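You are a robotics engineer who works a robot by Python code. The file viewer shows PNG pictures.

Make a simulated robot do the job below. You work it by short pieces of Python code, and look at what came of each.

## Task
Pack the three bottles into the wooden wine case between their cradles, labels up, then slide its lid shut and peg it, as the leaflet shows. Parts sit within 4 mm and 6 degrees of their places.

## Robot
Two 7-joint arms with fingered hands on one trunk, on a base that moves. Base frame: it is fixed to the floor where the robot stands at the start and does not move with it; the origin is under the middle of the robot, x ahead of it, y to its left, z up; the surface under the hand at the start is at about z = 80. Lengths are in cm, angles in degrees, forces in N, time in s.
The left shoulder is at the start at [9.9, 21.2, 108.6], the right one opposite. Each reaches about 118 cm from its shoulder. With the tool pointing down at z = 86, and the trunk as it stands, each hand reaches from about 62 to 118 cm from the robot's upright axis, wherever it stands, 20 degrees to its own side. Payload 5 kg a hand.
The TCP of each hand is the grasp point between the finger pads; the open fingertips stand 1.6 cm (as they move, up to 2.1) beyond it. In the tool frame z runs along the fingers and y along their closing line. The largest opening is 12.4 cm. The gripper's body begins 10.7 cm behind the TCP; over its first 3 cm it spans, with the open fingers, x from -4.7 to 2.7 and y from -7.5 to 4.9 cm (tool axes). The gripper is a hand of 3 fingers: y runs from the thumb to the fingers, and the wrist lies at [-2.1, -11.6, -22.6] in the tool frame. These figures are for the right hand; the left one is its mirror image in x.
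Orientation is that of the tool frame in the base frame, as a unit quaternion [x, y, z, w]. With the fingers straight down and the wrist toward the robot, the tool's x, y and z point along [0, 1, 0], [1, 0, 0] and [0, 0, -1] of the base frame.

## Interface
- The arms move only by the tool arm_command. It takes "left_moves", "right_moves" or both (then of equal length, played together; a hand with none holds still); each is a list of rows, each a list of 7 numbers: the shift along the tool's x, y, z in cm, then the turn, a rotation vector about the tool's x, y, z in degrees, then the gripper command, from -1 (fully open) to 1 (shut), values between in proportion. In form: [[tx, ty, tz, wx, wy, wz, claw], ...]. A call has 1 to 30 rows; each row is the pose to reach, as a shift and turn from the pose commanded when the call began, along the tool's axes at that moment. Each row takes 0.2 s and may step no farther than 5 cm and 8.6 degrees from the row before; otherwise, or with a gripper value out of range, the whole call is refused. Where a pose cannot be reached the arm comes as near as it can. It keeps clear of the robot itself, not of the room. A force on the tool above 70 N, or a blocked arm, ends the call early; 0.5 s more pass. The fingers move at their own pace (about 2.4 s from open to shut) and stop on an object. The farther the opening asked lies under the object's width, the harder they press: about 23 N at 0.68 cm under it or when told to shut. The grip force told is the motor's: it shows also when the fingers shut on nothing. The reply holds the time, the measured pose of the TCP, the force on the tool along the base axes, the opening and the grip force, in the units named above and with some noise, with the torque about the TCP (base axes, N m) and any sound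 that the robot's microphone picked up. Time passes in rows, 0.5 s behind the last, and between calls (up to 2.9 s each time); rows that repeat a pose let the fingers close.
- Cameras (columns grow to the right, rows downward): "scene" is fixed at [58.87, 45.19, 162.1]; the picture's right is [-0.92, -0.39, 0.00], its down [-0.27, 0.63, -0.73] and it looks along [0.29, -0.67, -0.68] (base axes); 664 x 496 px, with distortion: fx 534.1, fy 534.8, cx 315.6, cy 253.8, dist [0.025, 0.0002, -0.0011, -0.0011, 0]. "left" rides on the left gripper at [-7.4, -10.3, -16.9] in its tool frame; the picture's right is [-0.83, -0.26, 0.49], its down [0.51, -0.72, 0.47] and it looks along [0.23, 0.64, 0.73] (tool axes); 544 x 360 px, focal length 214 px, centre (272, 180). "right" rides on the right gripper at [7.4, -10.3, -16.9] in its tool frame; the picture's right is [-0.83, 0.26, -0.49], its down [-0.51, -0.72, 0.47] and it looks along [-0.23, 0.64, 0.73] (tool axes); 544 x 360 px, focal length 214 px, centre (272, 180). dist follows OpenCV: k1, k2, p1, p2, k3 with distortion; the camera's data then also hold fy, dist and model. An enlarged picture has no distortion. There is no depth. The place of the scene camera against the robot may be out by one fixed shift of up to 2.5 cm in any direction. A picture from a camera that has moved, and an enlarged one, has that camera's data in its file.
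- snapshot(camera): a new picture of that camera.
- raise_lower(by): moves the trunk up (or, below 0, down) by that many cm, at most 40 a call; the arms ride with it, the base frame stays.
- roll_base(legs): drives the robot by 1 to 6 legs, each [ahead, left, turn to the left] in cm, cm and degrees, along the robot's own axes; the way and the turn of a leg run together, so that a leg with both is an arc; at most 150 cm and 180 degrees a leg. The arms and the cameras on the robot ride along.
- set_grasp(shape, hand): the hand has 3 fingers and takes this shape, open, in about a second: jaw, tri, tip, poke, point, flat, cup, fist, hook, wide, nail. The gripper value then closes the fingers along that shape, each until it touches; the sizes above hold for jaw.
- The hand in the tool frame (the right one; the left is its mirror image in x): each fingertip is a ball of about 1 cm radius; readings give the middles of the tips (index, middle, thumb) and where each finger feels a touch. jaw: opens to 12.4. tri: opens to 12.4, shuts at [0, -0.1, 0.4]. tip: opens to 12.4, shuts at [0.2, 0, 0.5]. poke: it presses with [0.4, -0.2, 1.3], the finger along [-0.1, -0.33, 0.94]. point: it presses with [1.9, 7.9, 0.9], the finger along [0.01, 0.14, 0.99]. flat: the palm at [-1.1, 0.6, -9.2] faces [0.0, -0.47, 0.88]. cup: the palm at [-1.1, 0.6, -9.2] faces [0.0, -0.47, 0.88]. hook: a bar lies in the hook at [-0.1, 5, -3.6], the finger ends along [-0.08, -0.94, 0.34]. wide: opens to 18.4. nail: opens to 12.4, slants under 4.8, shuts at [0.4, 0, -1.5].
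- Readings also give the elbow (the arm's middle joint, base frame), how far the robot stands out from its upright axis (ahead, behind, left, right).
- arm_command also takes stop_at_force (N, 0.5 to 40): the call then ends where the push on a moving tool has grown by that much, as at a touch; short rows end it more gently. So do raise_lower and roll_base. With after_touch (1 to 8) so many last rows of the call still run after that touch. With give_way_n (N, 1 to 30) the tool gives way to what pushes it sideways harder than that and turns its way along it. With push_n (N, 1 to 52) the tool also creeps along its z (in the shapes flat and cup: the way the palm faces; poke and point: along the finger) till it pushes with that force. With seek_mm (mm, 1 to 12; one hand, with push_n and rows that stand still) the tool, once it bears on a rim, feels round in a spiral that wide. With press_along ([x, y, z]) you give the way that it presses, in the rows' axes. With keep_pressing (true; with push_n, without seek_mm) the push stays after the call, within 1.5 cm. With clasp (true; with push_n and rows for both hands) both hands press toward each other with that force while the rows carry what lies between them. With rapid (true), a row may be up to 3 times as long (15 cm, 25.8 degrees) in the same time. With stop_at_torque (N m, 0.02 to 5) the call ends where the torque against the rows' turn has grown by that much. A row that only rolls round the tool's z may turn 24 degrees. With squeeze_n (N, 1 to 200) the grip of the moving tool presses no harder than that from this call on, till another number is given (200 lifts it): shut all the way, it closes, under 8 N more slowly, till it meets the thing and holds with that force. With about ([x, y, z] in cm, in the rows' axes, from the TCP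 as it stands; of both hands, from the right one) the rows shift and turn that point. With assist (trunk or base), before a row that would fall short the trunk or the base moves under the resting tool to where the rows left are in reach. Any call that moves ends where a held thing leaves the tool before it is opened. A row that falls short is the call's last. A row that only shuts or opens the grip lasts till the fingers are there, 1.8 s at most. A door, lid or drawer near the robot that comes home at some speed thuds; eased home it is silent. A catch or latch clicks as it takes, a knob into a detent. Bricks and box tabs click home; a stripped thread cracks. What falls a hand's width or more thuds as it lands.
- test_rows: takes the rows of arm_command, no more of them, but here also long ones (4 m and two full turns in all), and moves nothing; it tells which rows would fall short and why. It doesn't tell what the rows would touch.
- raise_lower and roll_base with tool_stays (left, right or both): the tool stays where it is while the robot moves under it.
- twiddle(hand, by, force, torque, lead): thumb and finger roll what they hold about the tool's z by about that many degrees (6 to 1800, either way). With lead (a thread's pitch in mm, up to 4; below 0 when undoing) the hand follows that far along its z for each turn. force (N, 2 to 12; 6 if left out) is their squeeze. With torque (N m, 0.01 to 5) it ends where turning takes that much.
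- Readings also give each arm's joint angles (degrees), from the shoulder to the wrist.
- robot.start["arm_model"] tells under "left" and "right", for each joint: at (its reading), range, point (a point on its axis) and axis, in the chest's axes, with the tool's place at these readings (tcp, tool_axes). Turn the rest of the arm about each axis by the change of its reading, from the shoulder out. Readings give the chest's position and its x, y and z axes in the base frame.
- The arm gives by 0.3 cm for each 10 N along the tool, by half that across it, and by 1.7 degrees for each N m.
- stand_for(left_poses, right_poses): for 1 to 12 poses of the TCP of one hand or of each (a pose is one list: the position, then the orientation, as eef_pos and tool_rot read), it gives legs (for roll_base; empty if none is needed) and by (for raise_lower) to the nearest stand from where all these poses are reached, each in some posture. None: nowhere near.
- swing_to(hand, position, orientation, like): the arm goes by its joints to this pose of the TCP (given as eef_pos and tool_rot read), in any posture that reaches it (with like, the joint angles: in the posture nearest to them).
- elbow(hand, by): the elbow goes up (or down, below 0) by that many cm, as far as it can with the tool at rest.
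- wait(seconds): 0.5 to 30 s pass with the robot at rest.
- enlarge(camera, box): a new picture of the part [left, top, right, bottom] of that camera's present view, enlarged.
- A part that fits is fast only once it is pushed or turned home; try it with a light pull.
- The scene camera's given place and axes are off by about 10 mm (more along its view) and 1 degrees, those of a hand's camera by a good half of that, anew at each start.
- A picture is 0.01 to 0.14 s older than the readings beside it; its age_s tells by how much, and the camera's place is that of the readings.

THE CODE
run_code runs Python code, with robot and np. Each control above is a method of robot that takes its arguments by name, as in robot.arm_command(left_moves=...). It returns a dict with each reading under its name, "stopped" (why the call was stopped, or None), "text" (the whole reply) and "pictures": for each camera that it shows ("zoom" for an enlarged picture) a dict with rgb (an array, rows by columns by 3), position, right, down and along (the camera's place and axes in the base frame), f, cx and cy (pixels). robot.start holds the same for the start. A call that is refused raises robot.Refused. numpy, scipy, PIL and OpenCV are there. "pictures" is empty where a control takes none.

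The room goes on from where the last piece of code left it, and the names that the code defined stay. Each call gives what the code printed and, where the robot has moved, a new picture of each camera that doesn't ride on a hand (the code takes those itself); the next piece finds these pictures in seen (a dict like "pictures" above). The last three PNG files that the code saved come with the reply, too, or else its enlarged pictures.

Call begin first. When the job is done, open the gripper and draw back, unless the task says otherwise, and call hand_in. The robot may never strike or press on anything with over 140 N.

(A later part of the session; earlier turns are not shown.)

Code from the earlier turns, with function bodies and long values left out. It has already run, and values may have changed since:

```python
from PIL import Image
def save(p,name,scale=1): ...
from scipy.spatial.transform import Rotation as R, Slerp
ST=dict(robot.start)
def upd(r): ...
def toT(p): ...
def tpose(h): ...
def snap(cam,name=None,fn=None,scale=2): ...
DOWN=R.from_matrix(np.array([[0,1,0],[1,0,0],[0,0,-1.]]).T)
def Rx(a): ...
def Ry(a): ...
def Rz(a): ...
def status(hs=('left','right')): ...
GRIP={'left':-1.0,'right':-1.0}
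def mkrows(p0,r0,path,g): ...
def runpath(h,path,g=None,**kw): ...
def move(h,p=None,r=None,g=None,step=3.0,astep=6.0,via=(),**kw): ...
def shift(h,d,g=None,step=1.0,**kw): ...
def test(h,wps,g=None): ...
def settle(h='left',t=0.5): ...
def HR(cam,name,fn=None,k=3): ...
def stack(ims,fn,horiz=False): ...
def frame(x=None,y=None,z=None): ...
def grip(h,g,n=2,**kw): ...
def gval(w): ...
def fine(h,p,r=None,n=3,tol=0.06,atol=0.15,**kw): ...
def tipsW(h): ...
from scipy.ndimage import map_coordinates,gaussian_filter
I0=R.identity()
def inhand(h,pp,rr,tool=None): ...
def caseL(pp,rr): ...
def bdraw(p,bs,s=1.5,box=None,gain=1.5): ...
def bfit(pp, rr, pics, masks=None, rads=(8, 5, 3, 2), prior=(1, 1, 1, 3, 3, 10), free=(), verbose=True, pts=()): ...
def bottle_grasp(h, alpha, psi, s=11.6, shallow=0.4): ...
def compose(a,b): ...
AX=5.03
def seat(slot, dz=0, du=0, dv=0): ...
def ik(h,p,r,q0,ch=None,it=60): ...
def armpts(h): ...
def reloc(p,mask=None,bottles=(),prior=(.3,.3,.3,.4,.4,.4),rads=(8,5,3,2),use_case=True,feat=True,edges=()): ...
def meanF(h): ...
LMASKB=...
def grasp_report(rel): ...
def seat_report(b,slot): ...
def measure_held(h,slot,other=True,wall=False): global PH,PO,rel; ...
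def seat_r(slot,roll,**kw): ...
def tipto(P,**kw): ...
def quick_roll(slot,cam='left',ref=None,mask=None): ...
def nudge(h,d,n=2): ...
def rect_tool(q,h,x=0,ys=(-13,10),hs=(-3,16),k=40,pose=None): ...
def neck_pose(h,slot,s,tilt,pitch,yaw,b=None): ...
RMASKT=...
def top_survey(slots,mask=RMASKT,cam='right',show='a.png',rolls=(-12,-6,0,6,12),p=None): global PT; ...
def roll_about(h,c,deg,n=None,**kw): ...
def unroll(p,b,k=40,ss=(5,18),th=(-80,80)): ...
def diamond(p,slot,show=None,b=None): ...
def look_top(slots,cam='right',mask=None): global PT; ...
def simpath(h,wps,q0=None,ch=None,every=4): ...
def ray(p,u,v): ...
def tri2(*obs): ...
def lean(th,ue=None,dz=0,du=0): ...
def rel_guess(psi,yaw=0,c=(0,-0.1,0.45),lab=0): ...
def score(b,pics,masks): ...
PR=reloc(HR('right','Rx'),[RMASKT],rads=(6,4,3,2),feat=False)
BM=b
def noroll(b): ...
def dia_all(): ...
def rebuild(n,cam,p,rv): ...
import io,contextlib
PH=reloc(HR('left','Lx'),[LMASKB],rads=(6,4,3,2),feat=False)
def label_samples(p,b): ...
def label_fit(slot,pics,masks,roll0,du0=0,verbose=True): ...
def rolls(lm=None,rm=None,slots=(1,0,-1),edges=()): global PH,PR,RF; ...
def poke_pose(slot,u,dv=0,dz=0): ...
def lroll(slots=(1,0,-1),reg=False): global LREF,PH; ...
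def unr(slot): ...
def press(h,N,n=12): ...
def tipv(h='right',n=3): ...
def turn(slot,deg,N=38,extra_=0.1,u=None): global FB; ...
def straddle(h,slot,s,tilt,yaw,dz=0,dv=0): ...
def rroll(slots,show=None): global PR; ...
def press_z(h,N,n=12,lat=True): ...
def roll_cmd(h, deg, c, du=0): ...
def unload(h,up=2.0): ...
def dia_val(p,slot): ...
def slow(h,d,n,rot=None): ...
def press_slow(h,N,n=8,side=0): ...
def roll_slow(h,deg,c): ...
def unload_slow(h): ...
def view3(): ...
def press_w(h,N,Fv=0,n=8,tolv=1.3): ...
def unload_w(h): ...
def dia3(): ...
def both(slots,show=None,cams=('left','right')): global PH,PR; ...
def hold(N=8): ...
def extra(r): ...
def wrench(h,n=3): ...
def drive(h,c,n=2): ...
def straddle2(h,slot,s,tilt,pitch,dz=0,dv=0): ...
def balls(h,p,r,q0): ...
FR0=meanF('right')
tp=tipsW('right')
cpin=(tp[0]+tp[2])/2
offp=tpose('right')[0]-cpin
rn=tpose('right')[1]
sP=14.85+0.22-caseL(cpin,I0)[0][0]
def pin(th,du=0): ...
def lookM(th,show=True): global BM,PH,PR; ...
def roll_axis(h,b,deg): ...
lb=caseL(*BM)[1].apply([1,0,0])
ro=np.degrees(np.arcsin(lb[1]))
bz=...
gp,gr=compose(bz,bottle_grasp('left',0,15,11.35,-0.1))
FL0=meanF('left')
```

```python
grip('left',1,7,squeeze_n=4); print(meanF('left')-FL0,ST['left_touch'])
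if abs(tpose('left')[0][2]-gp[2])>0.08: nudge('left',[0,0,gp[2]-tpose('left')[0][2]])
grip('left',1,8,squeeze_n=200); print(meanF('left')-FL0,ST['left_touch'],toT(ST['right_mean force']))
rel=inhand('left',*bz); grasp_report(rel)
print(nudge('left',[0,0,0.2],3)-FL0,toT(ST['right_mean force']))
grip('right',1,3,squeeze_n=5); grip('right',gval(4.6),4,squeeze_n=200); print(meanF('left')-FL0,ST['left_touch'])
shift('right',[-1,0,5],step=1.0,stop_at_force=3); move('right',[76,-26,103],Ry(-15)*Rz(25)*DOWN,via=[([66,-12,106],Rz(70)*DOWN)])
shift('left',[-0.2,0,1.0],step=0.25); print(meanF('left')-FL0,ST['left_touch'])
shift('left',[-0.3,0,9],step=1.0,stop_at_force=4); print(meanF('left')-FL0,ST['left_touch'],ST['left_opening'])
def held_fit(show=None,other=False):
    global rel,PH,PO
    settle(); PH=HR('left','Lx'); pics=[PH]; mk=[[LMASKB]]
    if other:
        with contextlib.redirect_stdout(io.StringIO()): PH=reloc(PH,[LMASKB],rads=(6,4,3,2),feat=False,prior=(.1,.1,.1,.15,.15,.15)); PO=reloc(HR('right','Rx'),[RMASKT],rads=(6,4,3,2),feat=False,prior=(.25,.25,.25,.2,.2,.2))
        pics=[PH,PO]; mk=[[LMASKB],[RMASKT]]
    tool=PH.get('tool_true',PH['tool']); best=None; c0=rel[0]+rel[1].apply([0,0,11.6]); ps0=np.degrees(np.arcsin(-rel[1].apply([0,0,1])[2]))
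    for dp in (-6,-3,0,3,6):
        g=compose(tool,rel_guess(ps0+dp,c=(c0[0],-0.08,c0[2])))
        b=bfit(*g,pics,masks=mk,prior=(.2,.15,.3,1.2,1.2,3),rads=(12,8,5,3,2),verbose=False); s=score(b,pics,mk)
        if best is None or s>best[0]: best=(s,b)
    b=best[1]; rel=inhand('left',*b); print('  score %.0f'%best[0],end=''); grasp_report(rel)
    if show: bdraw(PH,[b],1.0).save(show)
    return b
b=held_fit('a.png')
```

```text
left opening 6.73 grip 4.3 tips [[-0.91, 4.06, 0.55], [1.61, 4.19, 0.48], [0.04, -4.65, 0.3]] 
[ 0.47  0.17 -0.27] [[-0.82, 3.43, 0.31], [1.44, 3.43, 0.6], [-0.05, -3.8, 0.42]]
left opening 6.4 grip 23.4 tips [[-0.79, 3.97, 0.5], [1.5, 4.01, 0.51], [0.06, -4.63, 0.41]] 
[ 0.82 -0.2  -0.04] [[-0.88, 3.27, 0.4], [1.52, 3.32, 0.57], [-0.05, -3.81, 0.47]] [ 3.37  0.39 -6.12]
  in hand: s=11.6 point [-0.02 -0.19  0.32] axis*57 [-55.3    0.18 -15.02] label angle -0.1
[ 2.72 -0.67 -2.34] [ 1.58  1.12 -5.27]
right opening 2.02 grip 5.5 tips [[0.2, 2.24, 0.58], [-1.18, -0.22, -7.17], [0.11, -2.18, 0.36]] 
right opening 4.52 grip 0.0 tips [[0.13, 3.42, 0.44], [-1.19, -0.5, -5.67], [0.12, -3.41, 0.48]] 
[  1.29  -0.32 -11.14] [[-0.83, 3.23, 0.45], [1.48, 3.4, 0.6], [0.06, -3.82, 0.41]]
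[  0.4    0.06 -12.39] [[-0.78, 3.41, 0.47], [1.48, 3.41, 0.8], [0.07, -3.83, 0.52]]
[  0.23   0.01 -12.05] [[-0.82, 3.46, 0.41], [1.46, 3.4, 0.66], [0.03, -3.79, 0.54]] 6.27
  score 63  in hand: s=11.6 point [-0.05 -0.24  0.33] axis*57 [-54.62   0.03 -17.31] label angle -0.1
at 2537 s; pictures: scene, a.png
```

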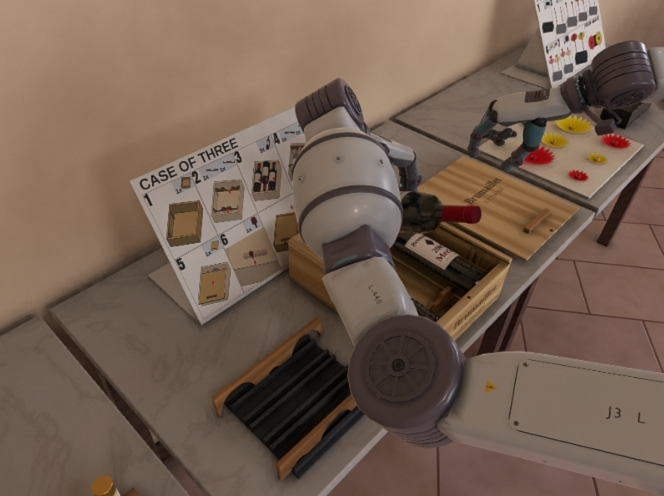

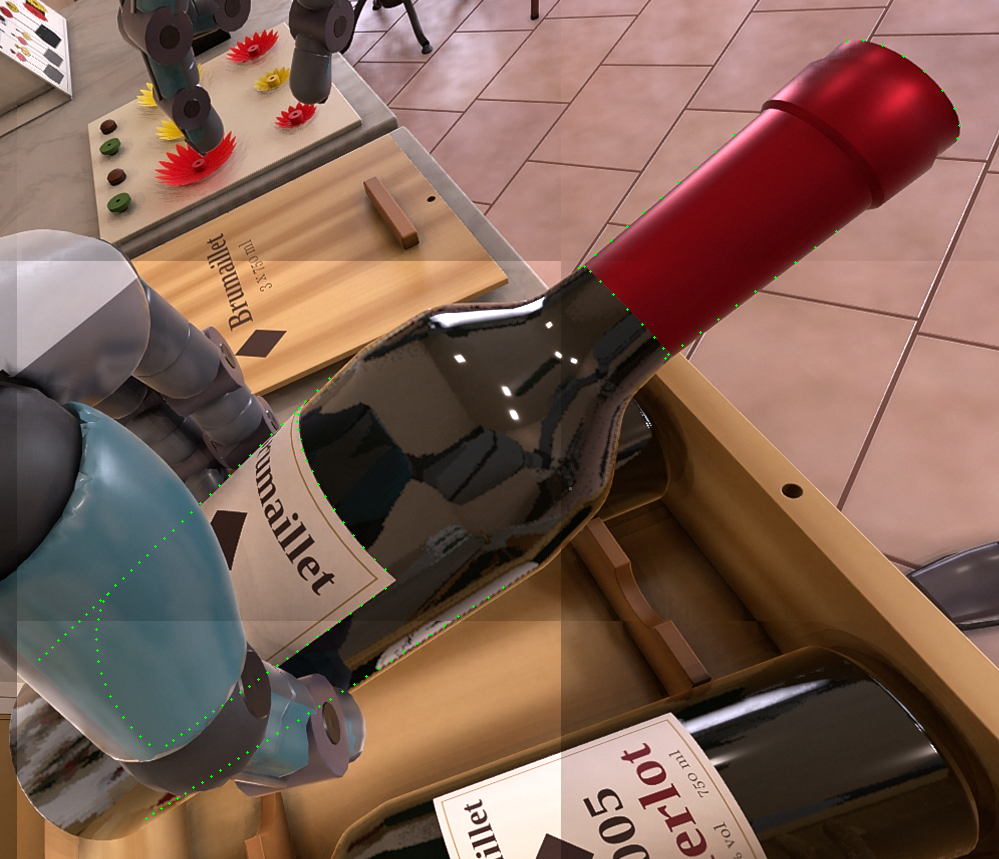

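```python
p0,r0=tpose('left'); move('left',[80,26,101],r0,via=[(p0+[0,0,3],r0)],step=2); PARK=(p0,r0)
def neck_pose(h,slot,s,tilt,pitch,yaw,dv=0):
    sp,sr=seat(slot); c=sp+sr.apply([0,0,s])+[0,dv,0]; r=Rx(-tilt)*Ry(-pitch)*Rz(yaw)*DOWN
    return c-r.apply([0.08,-0.1,0.46]),r
grip('right',gval(3.7),3)
pp,rr=neck_pose('right',1,23.45,-27,18,90,dv=0.08); z=rr.apply([0,0,1]); wps=[([80,-10,103],Rz(60)*DOWN),(pp-z*12,rr),(pp-z*4,rr)]
test('right',wps+[(pp,rr),neck_pose('right',1,23.45,-38,18,90)])
move('right',*wps[-1],via=wps[:-1],step=2.5,stop_at_force=5); fine('right',*wps[-1]); settle(); status('right'); armpts('right')
o=both([1,-1],cams=('right',)); save(PR,'a.png',0.7)
```

```text
right opening 3.86 grip 0.0 tips [[0.1, 2.81, 0.54], [-1.31, -0.36, -5.71], [-0.17, -2.98, 0.3]] 
every row is in reach
right fingertips at the last pose, as now bent (base frame): [[84.6, -26.3, 86.6], [81.7, -32.0, 89.6], [83.1, -30.7, 83.3]]
right p [87.21  2.56 88.7 ] rv/DOWN [  7.22 -34.48  83.32] F [ 1.35 -0.43 -0.1 ] T [-0.01 -0.03  0.02] open 3.85 grip 0.0
    q [76.2, 26.3, -59.6, 74.1, 107.6, -43.1, -76.5] elbow [ 46.04 -42.91 103.85]
right elbow [ 46. -43. 104.] wrist [ 82.4 -17.9 103.1] bulge [ 68.3 -29.1 102.6] j6 axis [ 0.4  -0.47 -0.79]
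    diamond [[-1.26, 22.98, 0.44]]
    diamond [[0, 0, 0]]
at 2560 s; pictures: scene, a.png
```

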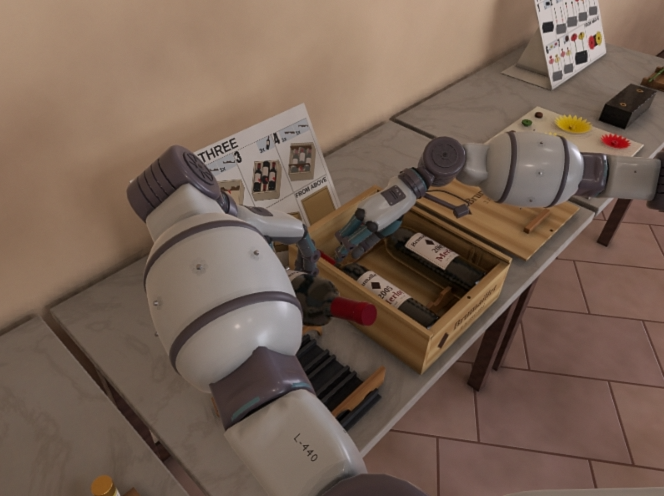

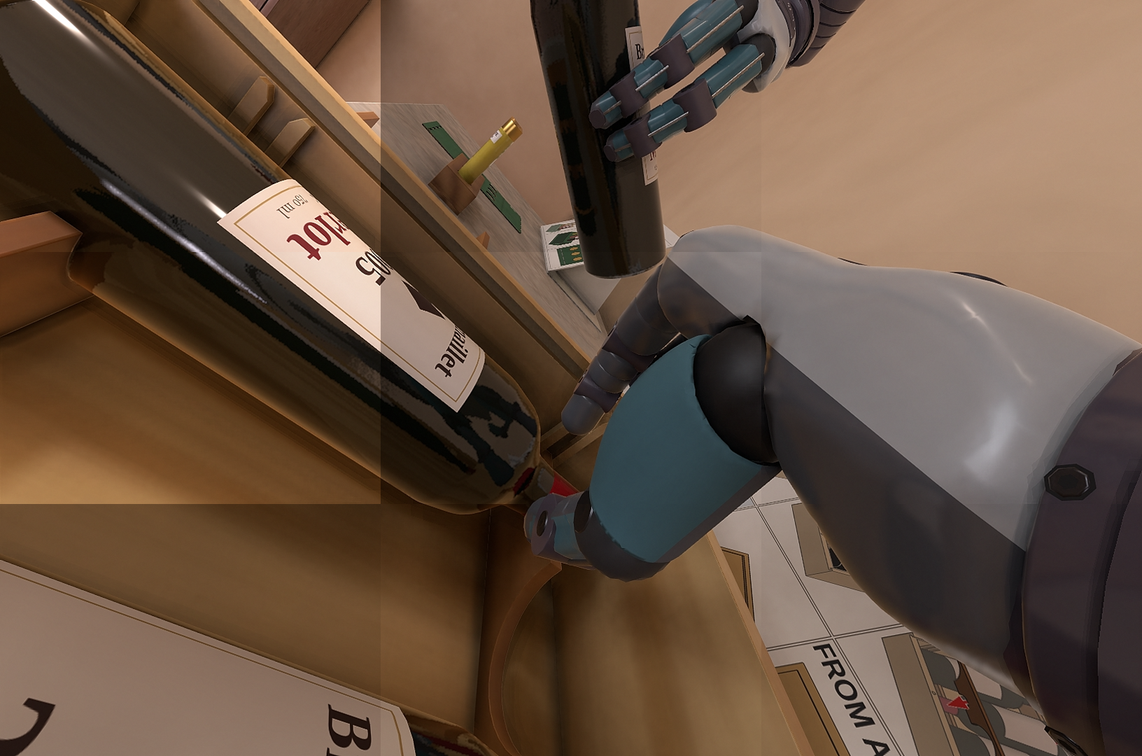

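```python
for tilt,pitch in ((-20,18),(-26,18),(-31,18),(-20,10),(-26,10),(-31,10)):
    p_,r_=neck_pose('right',1,23.45,tilt,pitch,90); q,e,pts=ik('right',p_,r_,ST['right_joint angles']); wr,el=pts[5],pts[3]; d=(el-wr)/np.linalg.norm(el-wr)
    L=lambda v:(caseL(p_+r_.apply(v),I0)[0]).round(1)
    print(tilt,pitch,'cam',L([7.4,-10.3,-16.9]),'wrist',caseL(wr,I0)[0].round(1),'bulge',caseL(wr+18*d,I0)[0].round(1),'idxDIP',L([0.1,4.75,-1.4]),'idxPIP',L([0.1,5.6,-3.3]),'midPIP',L([-1.4,5.5,-3.5]))
```

```text
-20 18 cam [-3.8 -6.4 14.9] wrist [  3.5 -10.5  22.3] bulge [-10.9 -21.2  23.5] idxDIP [ 8.  12.   8.3] idxPIP [ 7.4 12.1 10.3] midPIP [ 8.8 11.8 10.9]
-26 18 cam [-3.8 -7.4 13.4] wrist [  3.5 -12.2  20.3] bulge [-11.5 -22.1  21.4] idxDIP [ 8.  11.6  8.7] idxPIP [ 7.4 11.6 10.7] midPIP [ 8.8 11.2 11.3]
-31 18 cam [-3.8 -8.  12. ] wrist [  3.5 -13.4  18.5] bulge [-11.9 -22.7  19.6] idxDIP [ 8.  11.3  9. ] idxPIP [ 7.4 11.1 11. ] midPIP [ 8.8 10.6 11.5]
-20 10 cam [-1.7 -7.  16.4] wrist [  6.7 -10.7  22.8] bulge [ -8.4 -20.3  24.2] idxDIP [ 8.3 11.9  8.4] idxPIP [ 7.9 12.1 10.5] midPIP [ 9.4 11.8 10.9]
-26 10 cam [-1.7 -8.1 14.8] wrist [  6.7 -12.4  20.7] bulge [ -8.9 -21.3  22.2] idxDIP [ 8.3 11.6  8.8] idxPIP [ 7.9 11.5 10.9] midPIP [ 9.4 11.2 11.2]
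-31 10 cam [-1.7 -8.9 13.3] wrist [  6.7 -13.7  18.9] bulge [ -9.2 -22.   20.5] idxDIP [ 8.3 11.2  9.1] idxPIP [ 7.9 11.  11.1] midPIP [ 9.4 10.7 11.5]
at 2560 s; pictures: none, as the robot has not moved
```

```python
def neck_grab(slot,tilt,pitch,dv,s=23.45):
    global FR0
    pp,rr=neck_pose('right',slot,s,tilt,pitch,90,dv=dv); z=rr.apply([0,0,1])
    move('right',pp-z*3.5,rr,step=1.5,astep=4,stop_at_force=4); fine('right',pp-z*3.5,rr); FR0=meanF('right')
    move('right',pp,rr,step=0.5,stop_at_force=2.5); print(meanF('right')-FR0,ST['right_touch'])
    if ST['stopped']: return False
    fine('right',pp,rr); grip('right',1,7,squeeze_n=2); 
    for sq in (2,8,200):
        if sq>2: grip('right',1,5,squeeze_n=sq)
        for i in range(3):
            F_=meanF('right')-FR0; print('   ',F_,ST['right_touch'])
            if np.linalg.norm(F_[1:])<0.9: break
            slow('right',np.clip(F_*[0,0.04,0.025],-.1,.1),4)
    return True
def neck_roll(deg,step=2.0):
    n=int(np.ceil(abs(deg)/step))
    for i in range(n):
        tp=tipsW('right'); c=(tp[0]+tp[2])/2; roll_slow_q('right',deg/n,c); F_=meanF('right')-FR0
        if np.linalg.norm(F_[1:])>1.2: slow('right',np.clip(F_*[0,0.04,0.025],-.1,.1),4)
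        print('   F',F_.round(1),end='')
    print()
def roll_slow_q(h,deg,c):
    p0,r0=tpose(h); n=int(np.ceil(abs(deg)/0.3)); rows=mkrows(p0,r0,[(c+Rx(-deg*t).apply(p0-c),Rx(-deg*t)*r0) for t in list(np.arange(1,n+1)/n)+[1]],GRIP[h])
    r=upd(robot.arm_command(**{h+'_moves':rows})); extra(r)
def edge_roll(slot):
    global PR
    settle()
    with contextlib.redirect_stdout(io.StringIO()): PR=reloc(HR('right','Rx'),[RMASKT],rads=(6,4,3,2),feat=False,prior=(.25,.25,.25,.2,.2,.2))
    im,S,T=unroll(PR,seat(slot,dv=0.08)); im=im.copy()
    for a in(-60,0,60): im[:,np.abs(T[0]-a).argmin()]=(0,255,0)
    return Image.fromarray(im)
if neck_grab(1,-22,11,0.08):
    i1=edge_roll(1); neck_roll(-9.5); i2=edge_roll(1); stack([i1,i2],'a.png',True); save(PR,'b.png',0.5)
    print(ST['left_touch'],ST['left_opening'])
```

```text
[ 0.73 -0.08  0.42] None
right opening 2.59 grip 1.8 tips [[0.15, 2.27, 0.53], [-1.24, -0.43, -6.13], [0.0, -2.4, 0.4]] 
    [ 0.3  -0.78  1.38] [[0.19, 1.45, 0.31], None, [0.06, -1.48, 0.42]]
    [0.7  0.33 0.87] [[0.21, 1.6, 0.44], None, [0.08, -1.48, 0.37]]
    [ 0.1  -0.25  0.54] [[0.26, 1.53, 0.41], None, [0.08, -1.51, 0.4]]
right opening 2.34 grip 8.4 tips [[0.2, 2.26, 0.53], [-1.33, -0.26, -7.01], [0.01, -2.2, 0.39]] 
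    [ 1.5  -0.47  0.87] [[0.28, 1.63, 0.55], None, [0.08, -1.39, 0.37]]
    [ 1.48 -0.5   1.36] [[0.31, 1.58, 0.47], None, [0.16, -1.45, 0.42]]
    [ 0.16  0.57 -1.45] [[0.3, 1.63, 0.5], None, [0.2, -1.39, 0.38]]
right opening 2.53 grip 23.1 tips [[0.16, 2.17, 0.43], [-1.26, -0.29, -7.1], [-0.01, -2.16, 0.29]] 
    [-1.01  0.28 -1.61] [[0.35, 1.59, 0.38], None, [0.13, -1.46, 0.34]]
    [-1.11 -0.06 -1.91] [[0.26, 1.59, 0.39], None, [0.21, -1.32, 0.44]]
    [1.19 1.46 0.96] [[0.18, 1.66, 0.43], None, [0.11, -1.45, 0.31]]
   F [0.4 0.  0.8]   F [ 0.4 -0.6  0.3]   F [-0.2 -0.3  0.3]   F [ 0.2 -0.9  0.2]   F [-0.6 -0.3  0.8]
[[-0.78, 3.33, 0.37], [1.49, 3.31, 0.63], [-0.03, -3.82, 0.38]] 6.1
at 2603 s; pictures: scene, a.png, b.png
```

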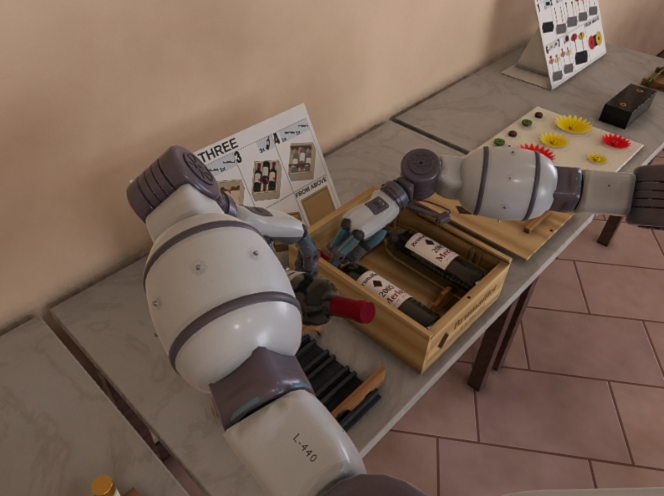

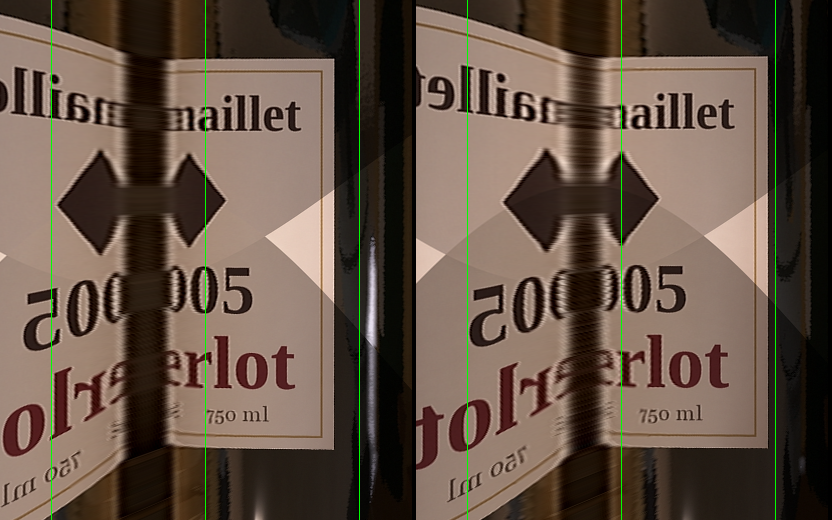

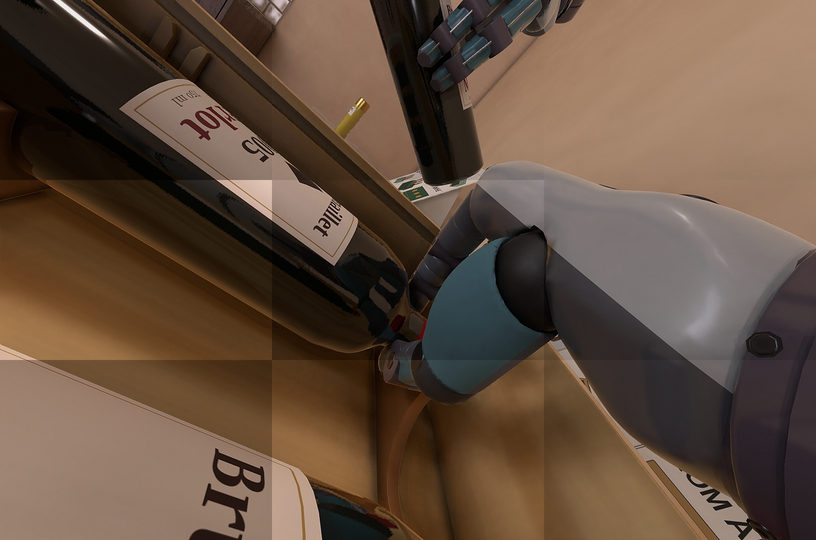

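```python
def edge_val(slot,side=1):
    im,S,T=unroll(PR,seat(slot,dv=0.08)); g=im.astype(float).mean(-1); rows=(S[:,0]>8)&(S[:,0]<15.5); pr=np.median(g[rows],0); t=T[0]
    gr=-side*np.gradient(gaussian_filter(pr,1)); m=(side*t>42)&(side*t<78); j=np.where(m)[0][gr[m].argmax()]; return side*60-t[j]
print(edge_val(1))
neck_roll(-2.6,1.3); i1=edge_roll(1); print(edge_val(1)); i1.save('a.png'); status('right')
```

```text
3.1829721545603107
   F [ 1.2 -0.2  0.6]   F [ 0.5 -0.4  0.9]
-0.7094041710567467
right p [88.54  4.38 85.46] rv/DOWN [ 18.04 -34.69  83.34] F [ 0.82 -0.43  0.5 ] T [-0.07 -0.03  0.02] open 2.47 grip 22.9
    q [74.2, 19.1, -54.0, 60.3, 117.2, -52.0, -87.4] elbow [ 46.26 -37.83 101.55]
at 2608 s; pictures: scene, a.png
```

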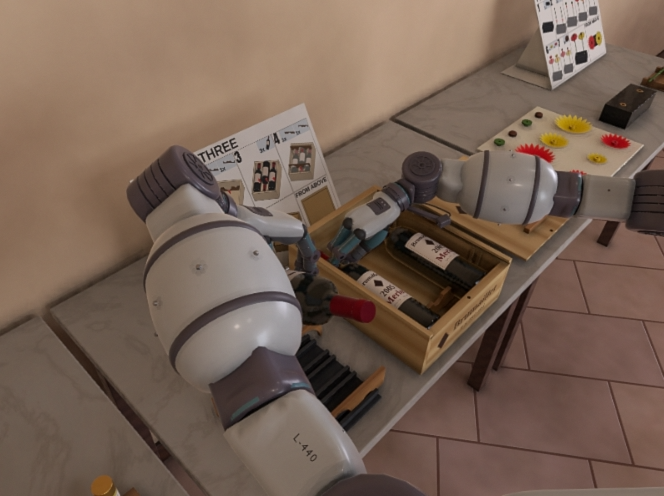

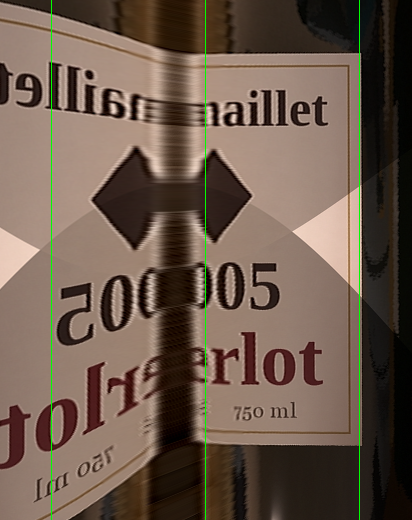

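```python
def neck_release():
    grip('right',1,3,squeeze_n=8); grip('right',1,4,squeeze_n=2); grip('right',gval(3.6),4); print('  released',meanF('right')-FR0,ST['right_touch'])
    p0,r0=tpose('right'); move('right',p0-r0.apply([0,0,4]),r0,step=0.8,stop_at_force=3); move('right',p0-r0.apply([0,0,8])+[0,0,2],r0,step=2,stop_at_force=3)
def topview(slots=(1,-1)):
    move('right',[86,3,96],Rx(3)*Rz(90)*DOWN); settle(); return both(slots,cams=('right',))
neck_release(); print(edge_val(1) if False else ''); o=topview(); save(PR,'a.png',0.6); b=held_fit()
```

```text
right opening 2.48 grip 8.5 tips [[0.16, 2.17, 0.43], [-1.26, -0.29, -7.1], [-0.03, -2.44, 0.36]] 
right opening 2.39 grip 2.5 tips [[0.27, 2.34, 0.46], [-1.32, -0.38, -6.41], [-0.03, -2.44, 0.36]] 
right opening 3.55 grip 0.1 tips [[0.12, 2.8, 0.56], [-1.22, -0.53, -5.69], [-0.01, -2.82, 0.29]] 
  released [ 0.51 -0.03  0.85] None

    diamond [[-0.02, -2.6, 2.45]]
  slot  1 du 0.01 | dv body 0.15 neck 0.14 | dz body -0.10 neck -0.09 | roll -3.6 [82] med 0.18
    diamond [[0, 0, 0]]
  score 42  in hand: s=11.6 point [-0.05 -0.05  0.46] axis*57 [-54.19  -0.74 -18.6 ] label angle 2.4
at 2622 s; pictures: scene, a.png
```

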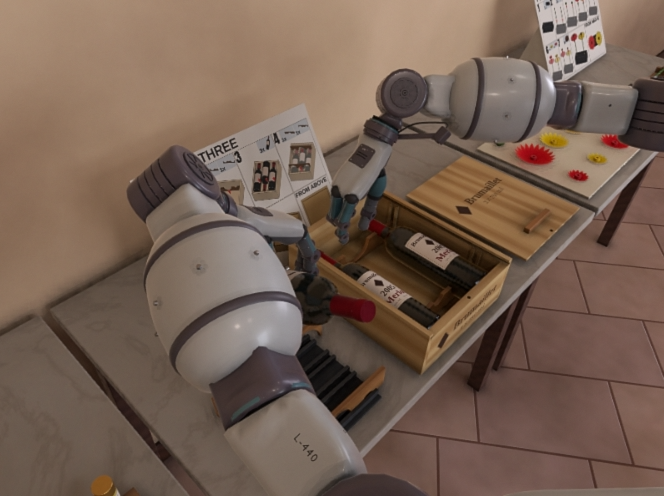

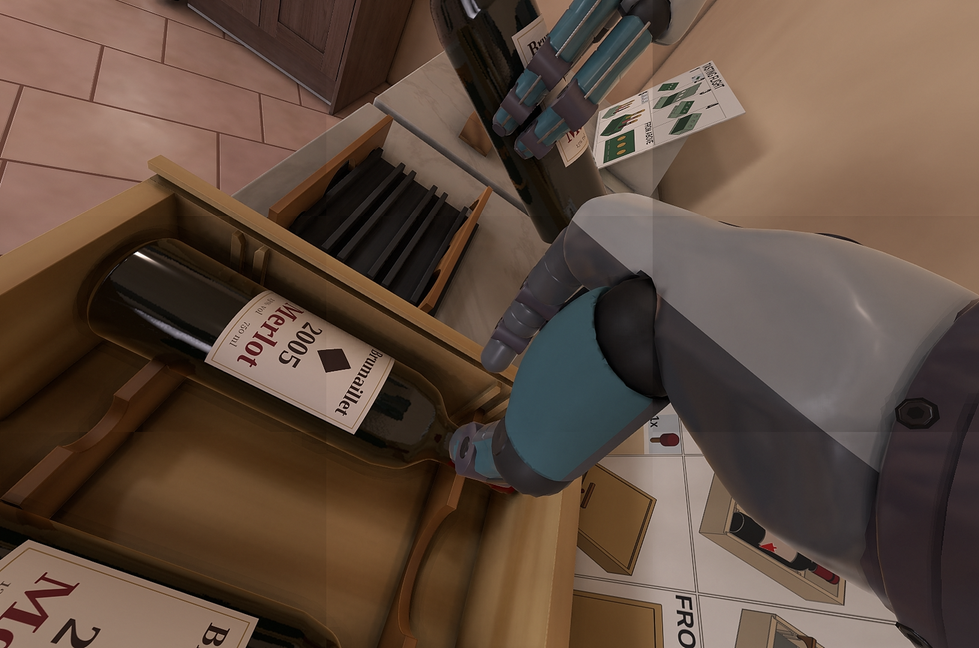

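```python
pp,rr=neck_pose('right',-1,23.45,35,18,90,dv=0.12); z=rr.apply([0,0,1]); grip('right',gval(3.7),3)
move('right',pp-z*5,rr,via=[(pp-z*13,rr)],step=2.5,stop_at_force=5); settle(); o=both([-1,1],cams=('right',))
if neck_grab(-1,35,18,0.12):
    o=both([-1,1],cams=('right',)); r0_=o[-1][5]
    neck_roll(-r0_*0.75); o=both([-1,1],cams=('right',)); save(PR,'a.png',0.6)
print(ST['left_touch'],ST['left_opening'])
```

```text
right opening 3.55 grip 0.1 tips [[0.12, 2.8, 0.56], [-1.22, -0.53, -5.69], [-0.01, -2.82, 0.29]] 
    diamond [[0.05, -7.42, 2.39]]
  slot -1 du 0.13 | dv body 0.03 neck 0.07 | dz body -0.26 neck -0.03 | roll -8.4 [84] med 0.16
    diamond [[-0.04, -2.75, 2.44]]
  slot  1 du 0.02 | dv body 0.14 neck 0.09 | dz body -0.14 neck -0.16 | roll -2.4 [68] med 0.28
[-0.41  0.01 -0.06] None
right opening 2.73 grip 2.6 tips [[0.18, 2.28, 0.5], [-1.19, -0.37, -6.11], [-0.03, -2.62, 0.26]] 
    [ 0.52 -0.33 -0.27] [[0.26, 1.41, 0.47], None, [0.15, -1.59, 0.31]]
right opening 2.32 grip 7.9 tips [[0.21, 2.04, 0.52], [-1.29, -0.39, -6.98], [-0.04, -2.49, 0.43]] 
    [ 0.8   0.52 -0.14] [[0.34, 1.39, 0.55], None, [0.13, -1.57, 0.4]]
right opening 2.33 grip 22.8 tips [[0.25, 2.05, 0.41], [-1.18, -0.27, -7.07], [0.01, -2.41, 0.28]] 
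    [ 0.38 -0.83 -0.04] [[0.3, 1.41, 0.45], None, [0.11, -1.6, 0.31]]
    diamond [[0.04, -7.64, 2.4]]
  slot -1 du 0.11 | dv body 0.09 neck 0.08 | dz body -0.23 neck 0.03 | roll -8.7 [86] med 0.23
    diamond [[0.98, -3.7, 0.05]]
   F [ 1.5 -0.3 -0.2]   F [-0.1 -0.   0.1]   F [ 0.7  0.7 -0.2]   F [-0.1  0.3 -0.5]
    diamond [[0.02, -2.7, 2.38]]
  slot -1 du 0.08 | dv body 0.17 neck 0.07 | dz body -0.19 neck 0.04 | roll -4.9 [86] med 0.25
    diamond [[0, 0, 0]]
[[-0.8, 3.22, 0.36], [1.44, 3.28, 0.57], [-0.08, -3.76, 0.52]] 6.18
at 2653 s; pictures: scene, a.png
```

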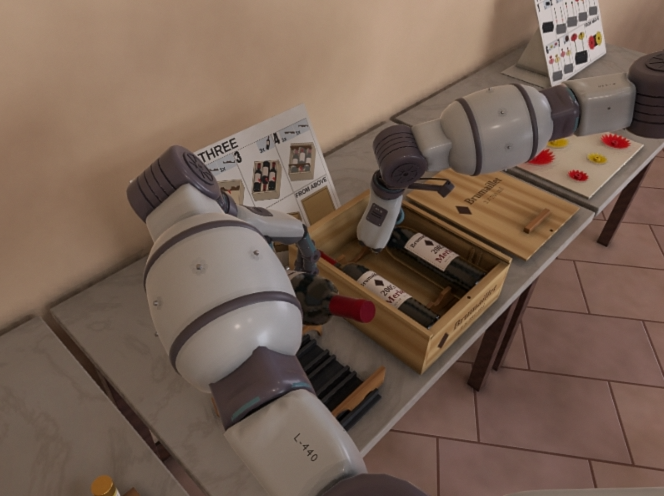

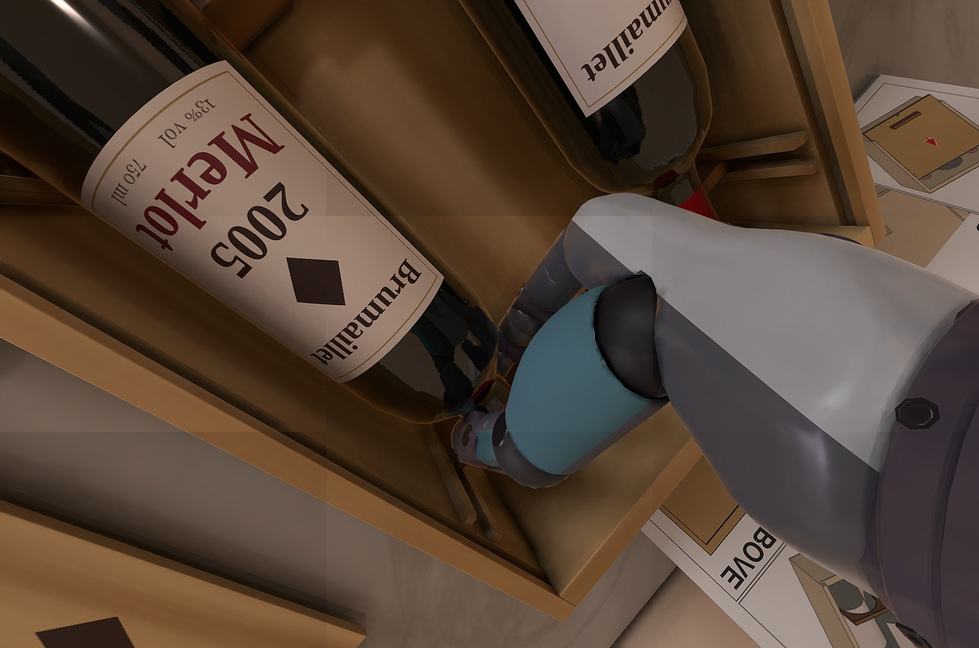

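```python
for i in range(4):
    neck_roll(min(2.0,max(0.8,-o[-1][5]*0.7)),1.0); o=both([-1],cams=('right',))
    if o[-1][5]>-0.9: break
neck_release()
pp,rr=neck_pose('right',-1,23.45,35,18,90,dv=0.12); z=rr.apply([0,0,1]); VR=(pp-z*7,rr)
move('right',*VR); settle(); o=both([-1,1],cams=('right',))
VL=(VR[0]+[0,13.5,1.5],Rx(-25)*Ry(-18)*Rz(90)*DOWN); move('right',*VL); settle(); o=both([1],cams=('right',)); save(PR,'a.png',0.6); print(ST['left_touch'],ST['left_opening'])
```

```text
F [ 0.1  0.9 -0. ]   F [-0.   0.9 -0.3]
    diamond [[0.02, -2.15, 2.37]]
  slot -1 du 0.09 | dv body 0.16 neck 0.06 | dz body -0.21 neck 0.05 | roll -4.2 [84] med 0.20
   F [-0.3  1.1 -0.2]   F [-0.4 -0.5 -0.4]
    diamond [[0.07, 3.44, 2.4]]
  slot -1 du 0.12 | dv body 0.15 neck 0.08 | dz body -0.16 neck 0.06 | roll 1.1 [86] med 0.26
right opening 2.38 grip 8.6 tips [[0.27, 2.22, 0.48], [-1.18, -0.27, -7.07], [-0.01, -2.44, 0.29]] 
right opening 2.49 grip 1.7 tips [[0.18, 2.07, 0.59], [-1.21, -0.37, -6.41], [-0.02, -2.56, 0.29]] 
right opening 3.73 grip 0.0 tips [[0.11, 2.78, 0.48], [-1.19, -0.46, -5.73], [0.06, -2.91, 0.31]] 
  released [ 0.06 -0.73 -0.42] None
    diamond [[0.07, 4.89, 2.41]]
  slot -1 du 0.15 | dv body 0.14 neck 0.08 | dz body -0.23 neck 0.01 | roll 2.5 [88] med 0.22
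    diamond [[-0.06, -8.84, 2.41]]
  slot  1 du 0.02 | dv body 0.21 neck 0.19 | dz body -0.24 neck -0.06 | roll -10.0 [80] med 0.16
  off by [ 0.32 -0.31  0.43] 0.4
    diamond [[-0.35, -2.71, 2.31]]
  slot  1 du -0.39 | dv body 0.21 neck 0.17 | dz body 0.05 neck 0.03 | roll -5.8 [73] med 0.26
[[-0.74, 3.39, 0.32], [1.44, 3.27, 0.66], [-0.11, -3.79, 0.48]] 6.07
at 2688 s; pictures: scene, a.png
```

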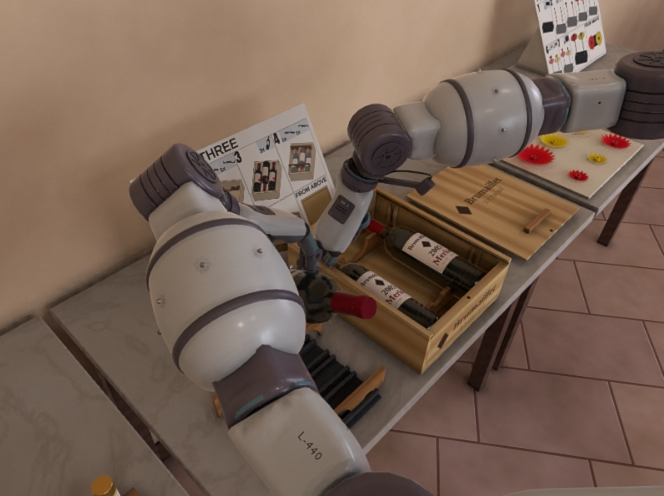

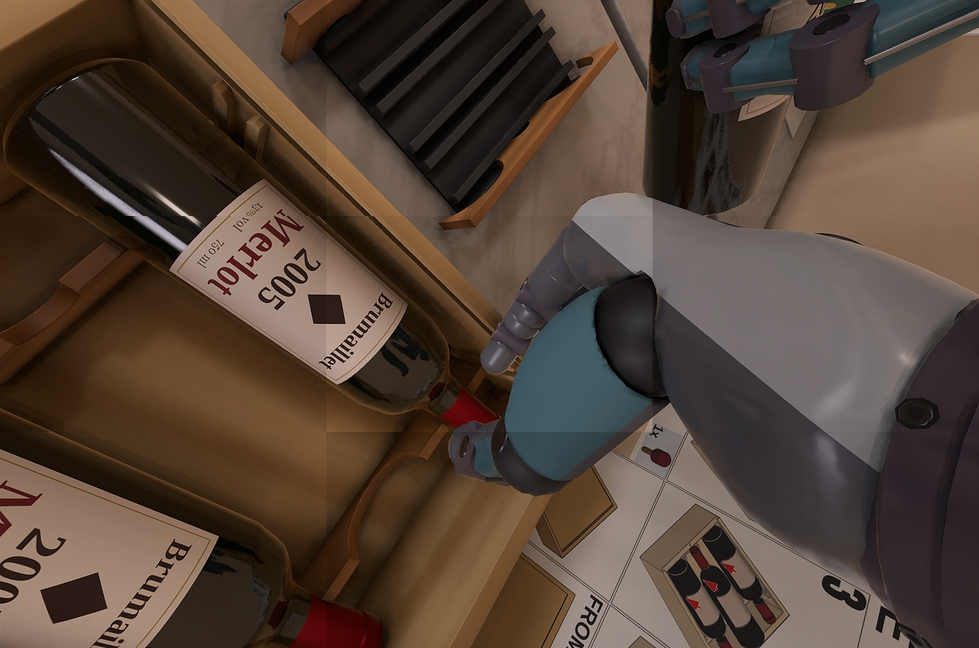

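```python
import inspect
status()
```

```text
left p [ 79.77  25.74 101.12] rv/DOWN [ -7.81   7.31 -89.46] F [ -0.04  -0.98 -12.5 ] T [-0.07 -0.01 -0.03] open 6.07 grip 22.9
    q [88.1, 43.5, -53.1, 70.3, 104.7, -94.9, -62.0] elbow [ 43.52  48.26 115.76]
right p [86.37  5.65 92.73] rv/DOWN [-33.89   5.3   91.47] F [ -2.04 -15.22  12.1 ] T [0.17 0.07 0.15] open 3.43 grip 0.1
    q [103.6, 12.3, -89.8, 71.4, 75.8, -66.9, -38.6] elbow [ 55.98 -31.55 121.59]
at 2688 s; pictures: none, as the robot has not moved
```

```python
print(VR, VL)
p=snap('scene'); save(p,'a.png',1.5)
p=snap('right'); save(p,'b.png',2)
```

```text
(array([86.21, -7.22, 90.7 ]), Rotation.from_matrix(array([[-0.95,  0.  ,  0.31],
                            [-0.18,  0.82, -0.55],
                            [-0.25, -0.57, -0.78]]))) (array([86.21,  6.28, 92.2 ]), Rotation.from_matrix(array([[-0.95,  0.  ,  0.31],
                            [-0.13,  0.91, -0.4 ],
                            [-0.28, -0.42, -0.86]])))
at 2688 s; pictures: a.png, b.png
```

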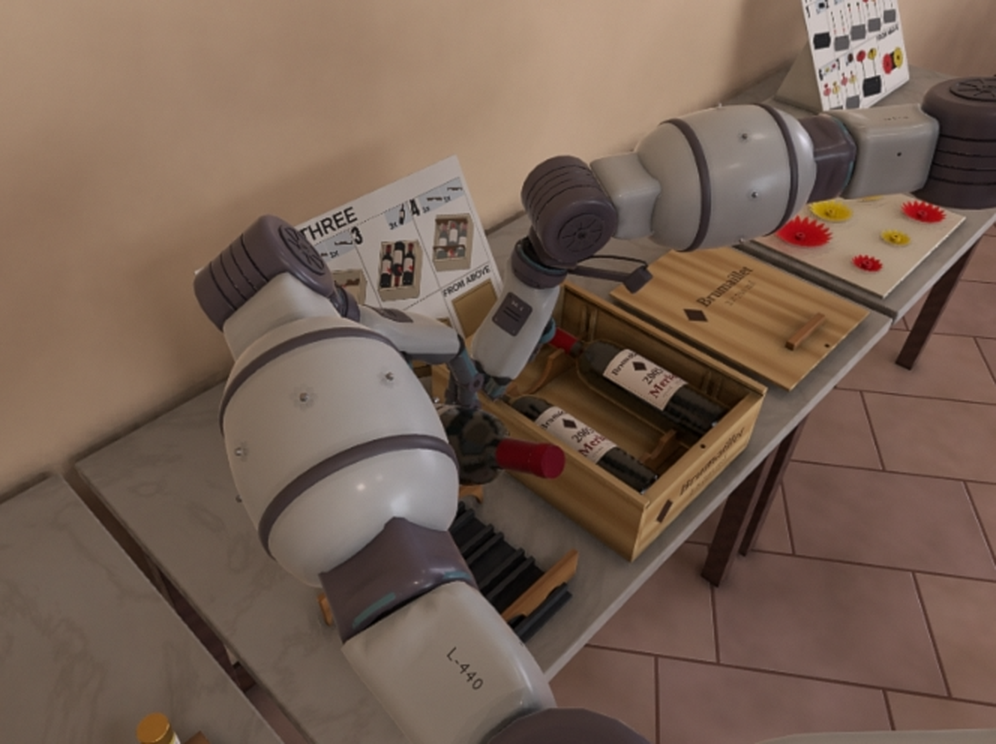

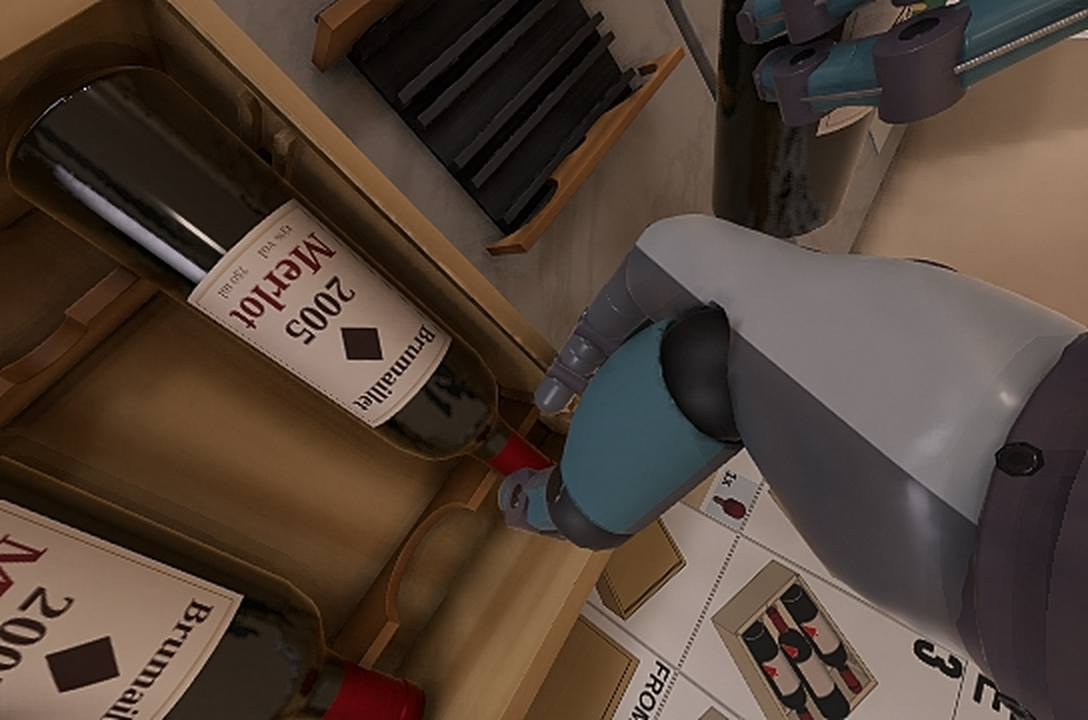

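```python
print(tipsW('right'),ST['right_touch'])
p0,r0=tpose('right')
move('right',p0+[0,-1.0,1.2],r0,step=0.4); print(meanF('right'),ST['right_touch'])
move('right',p0+[0,-3.0,4],r0,step=1); print(meanF('right'),ST['right_touch'])
o=topview()
print(o)
save(PR,'a.png',0.7)
```

```text
[[86.43  7.6  91.23]
 [85.69  7.69 98.19]
 [86.4   2.88 93.67]] [[0.46, 3.69, 0.04], None, None]
  off by [ 0.05  0.56 -0.32] 0.2
[-0.07 -0.67  0.5 ] [[0.07, 4.65, 0.64], None, None]
[-0.42  0.07 -0.17] None
    diamond [[-0.01, -8.82, 2.43]]
  slot  1 du 0.03 | dv body 0.16 neck 0.17 | dz body -0.15 neck -0.01 | roll -10.2 [85] med 0.20
    diamond [[0.14, 16.67, 0.28]]
{1: array([  0.03,   0.16,   0.17,  -0.15,  -0.01, -10.16])}
at 2696 s; pictures: scene, a.png
```

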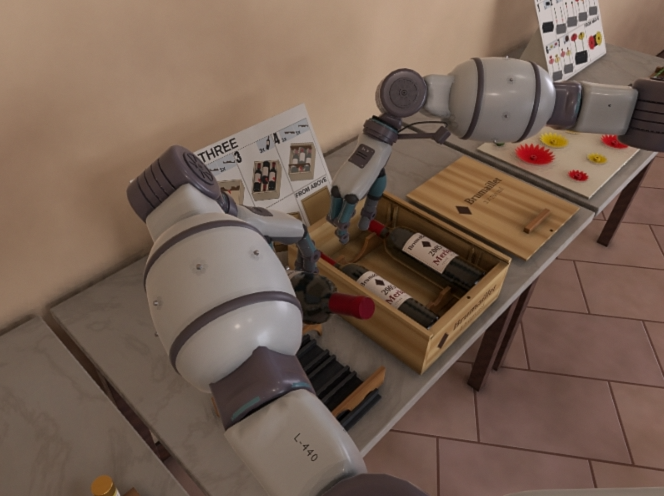

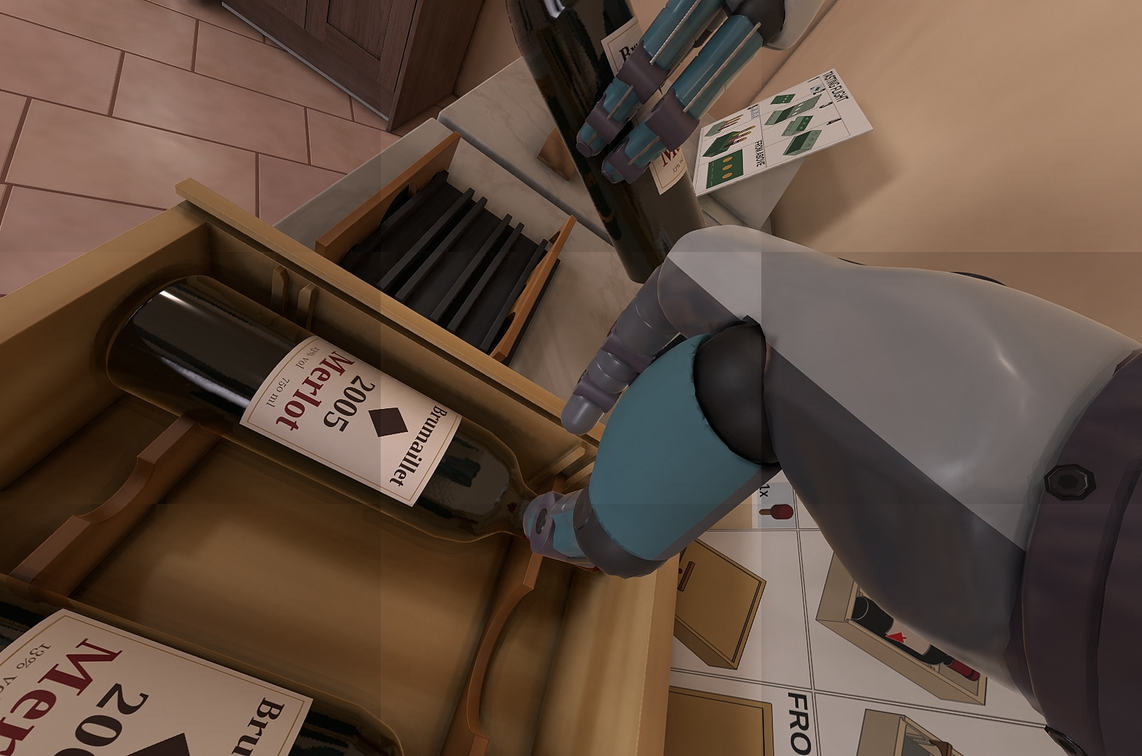

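```python
move('right',VR[0]+[0,2,4],VR[1],stop_at_force=4); move('right',*VR,step=1,stop_at_force=3); settle(); print(meanF('right'))
o=both((-1,1),cams=('right',)); save(PR,'a.png',0.7)
```

```text
[ 0.24 -0.    0.21]
    diamond [[0.08, 6.57, 2.41]]
  slot -1 du 0.15 | dv body 0.15 neck 0.06 | dz body -0.24 neck 0.02 | roll 4.1 [88] med 0.18
    diamond [[-0.05, -8.87, 2.41]]
  slot  1 du 0.03 | dv body 0.21 neck 0.19 | dz body -0.23 neck -0.07 | roll -10.0 [79] med 0.16
at 2703 s; pictures: scene, a.png
```

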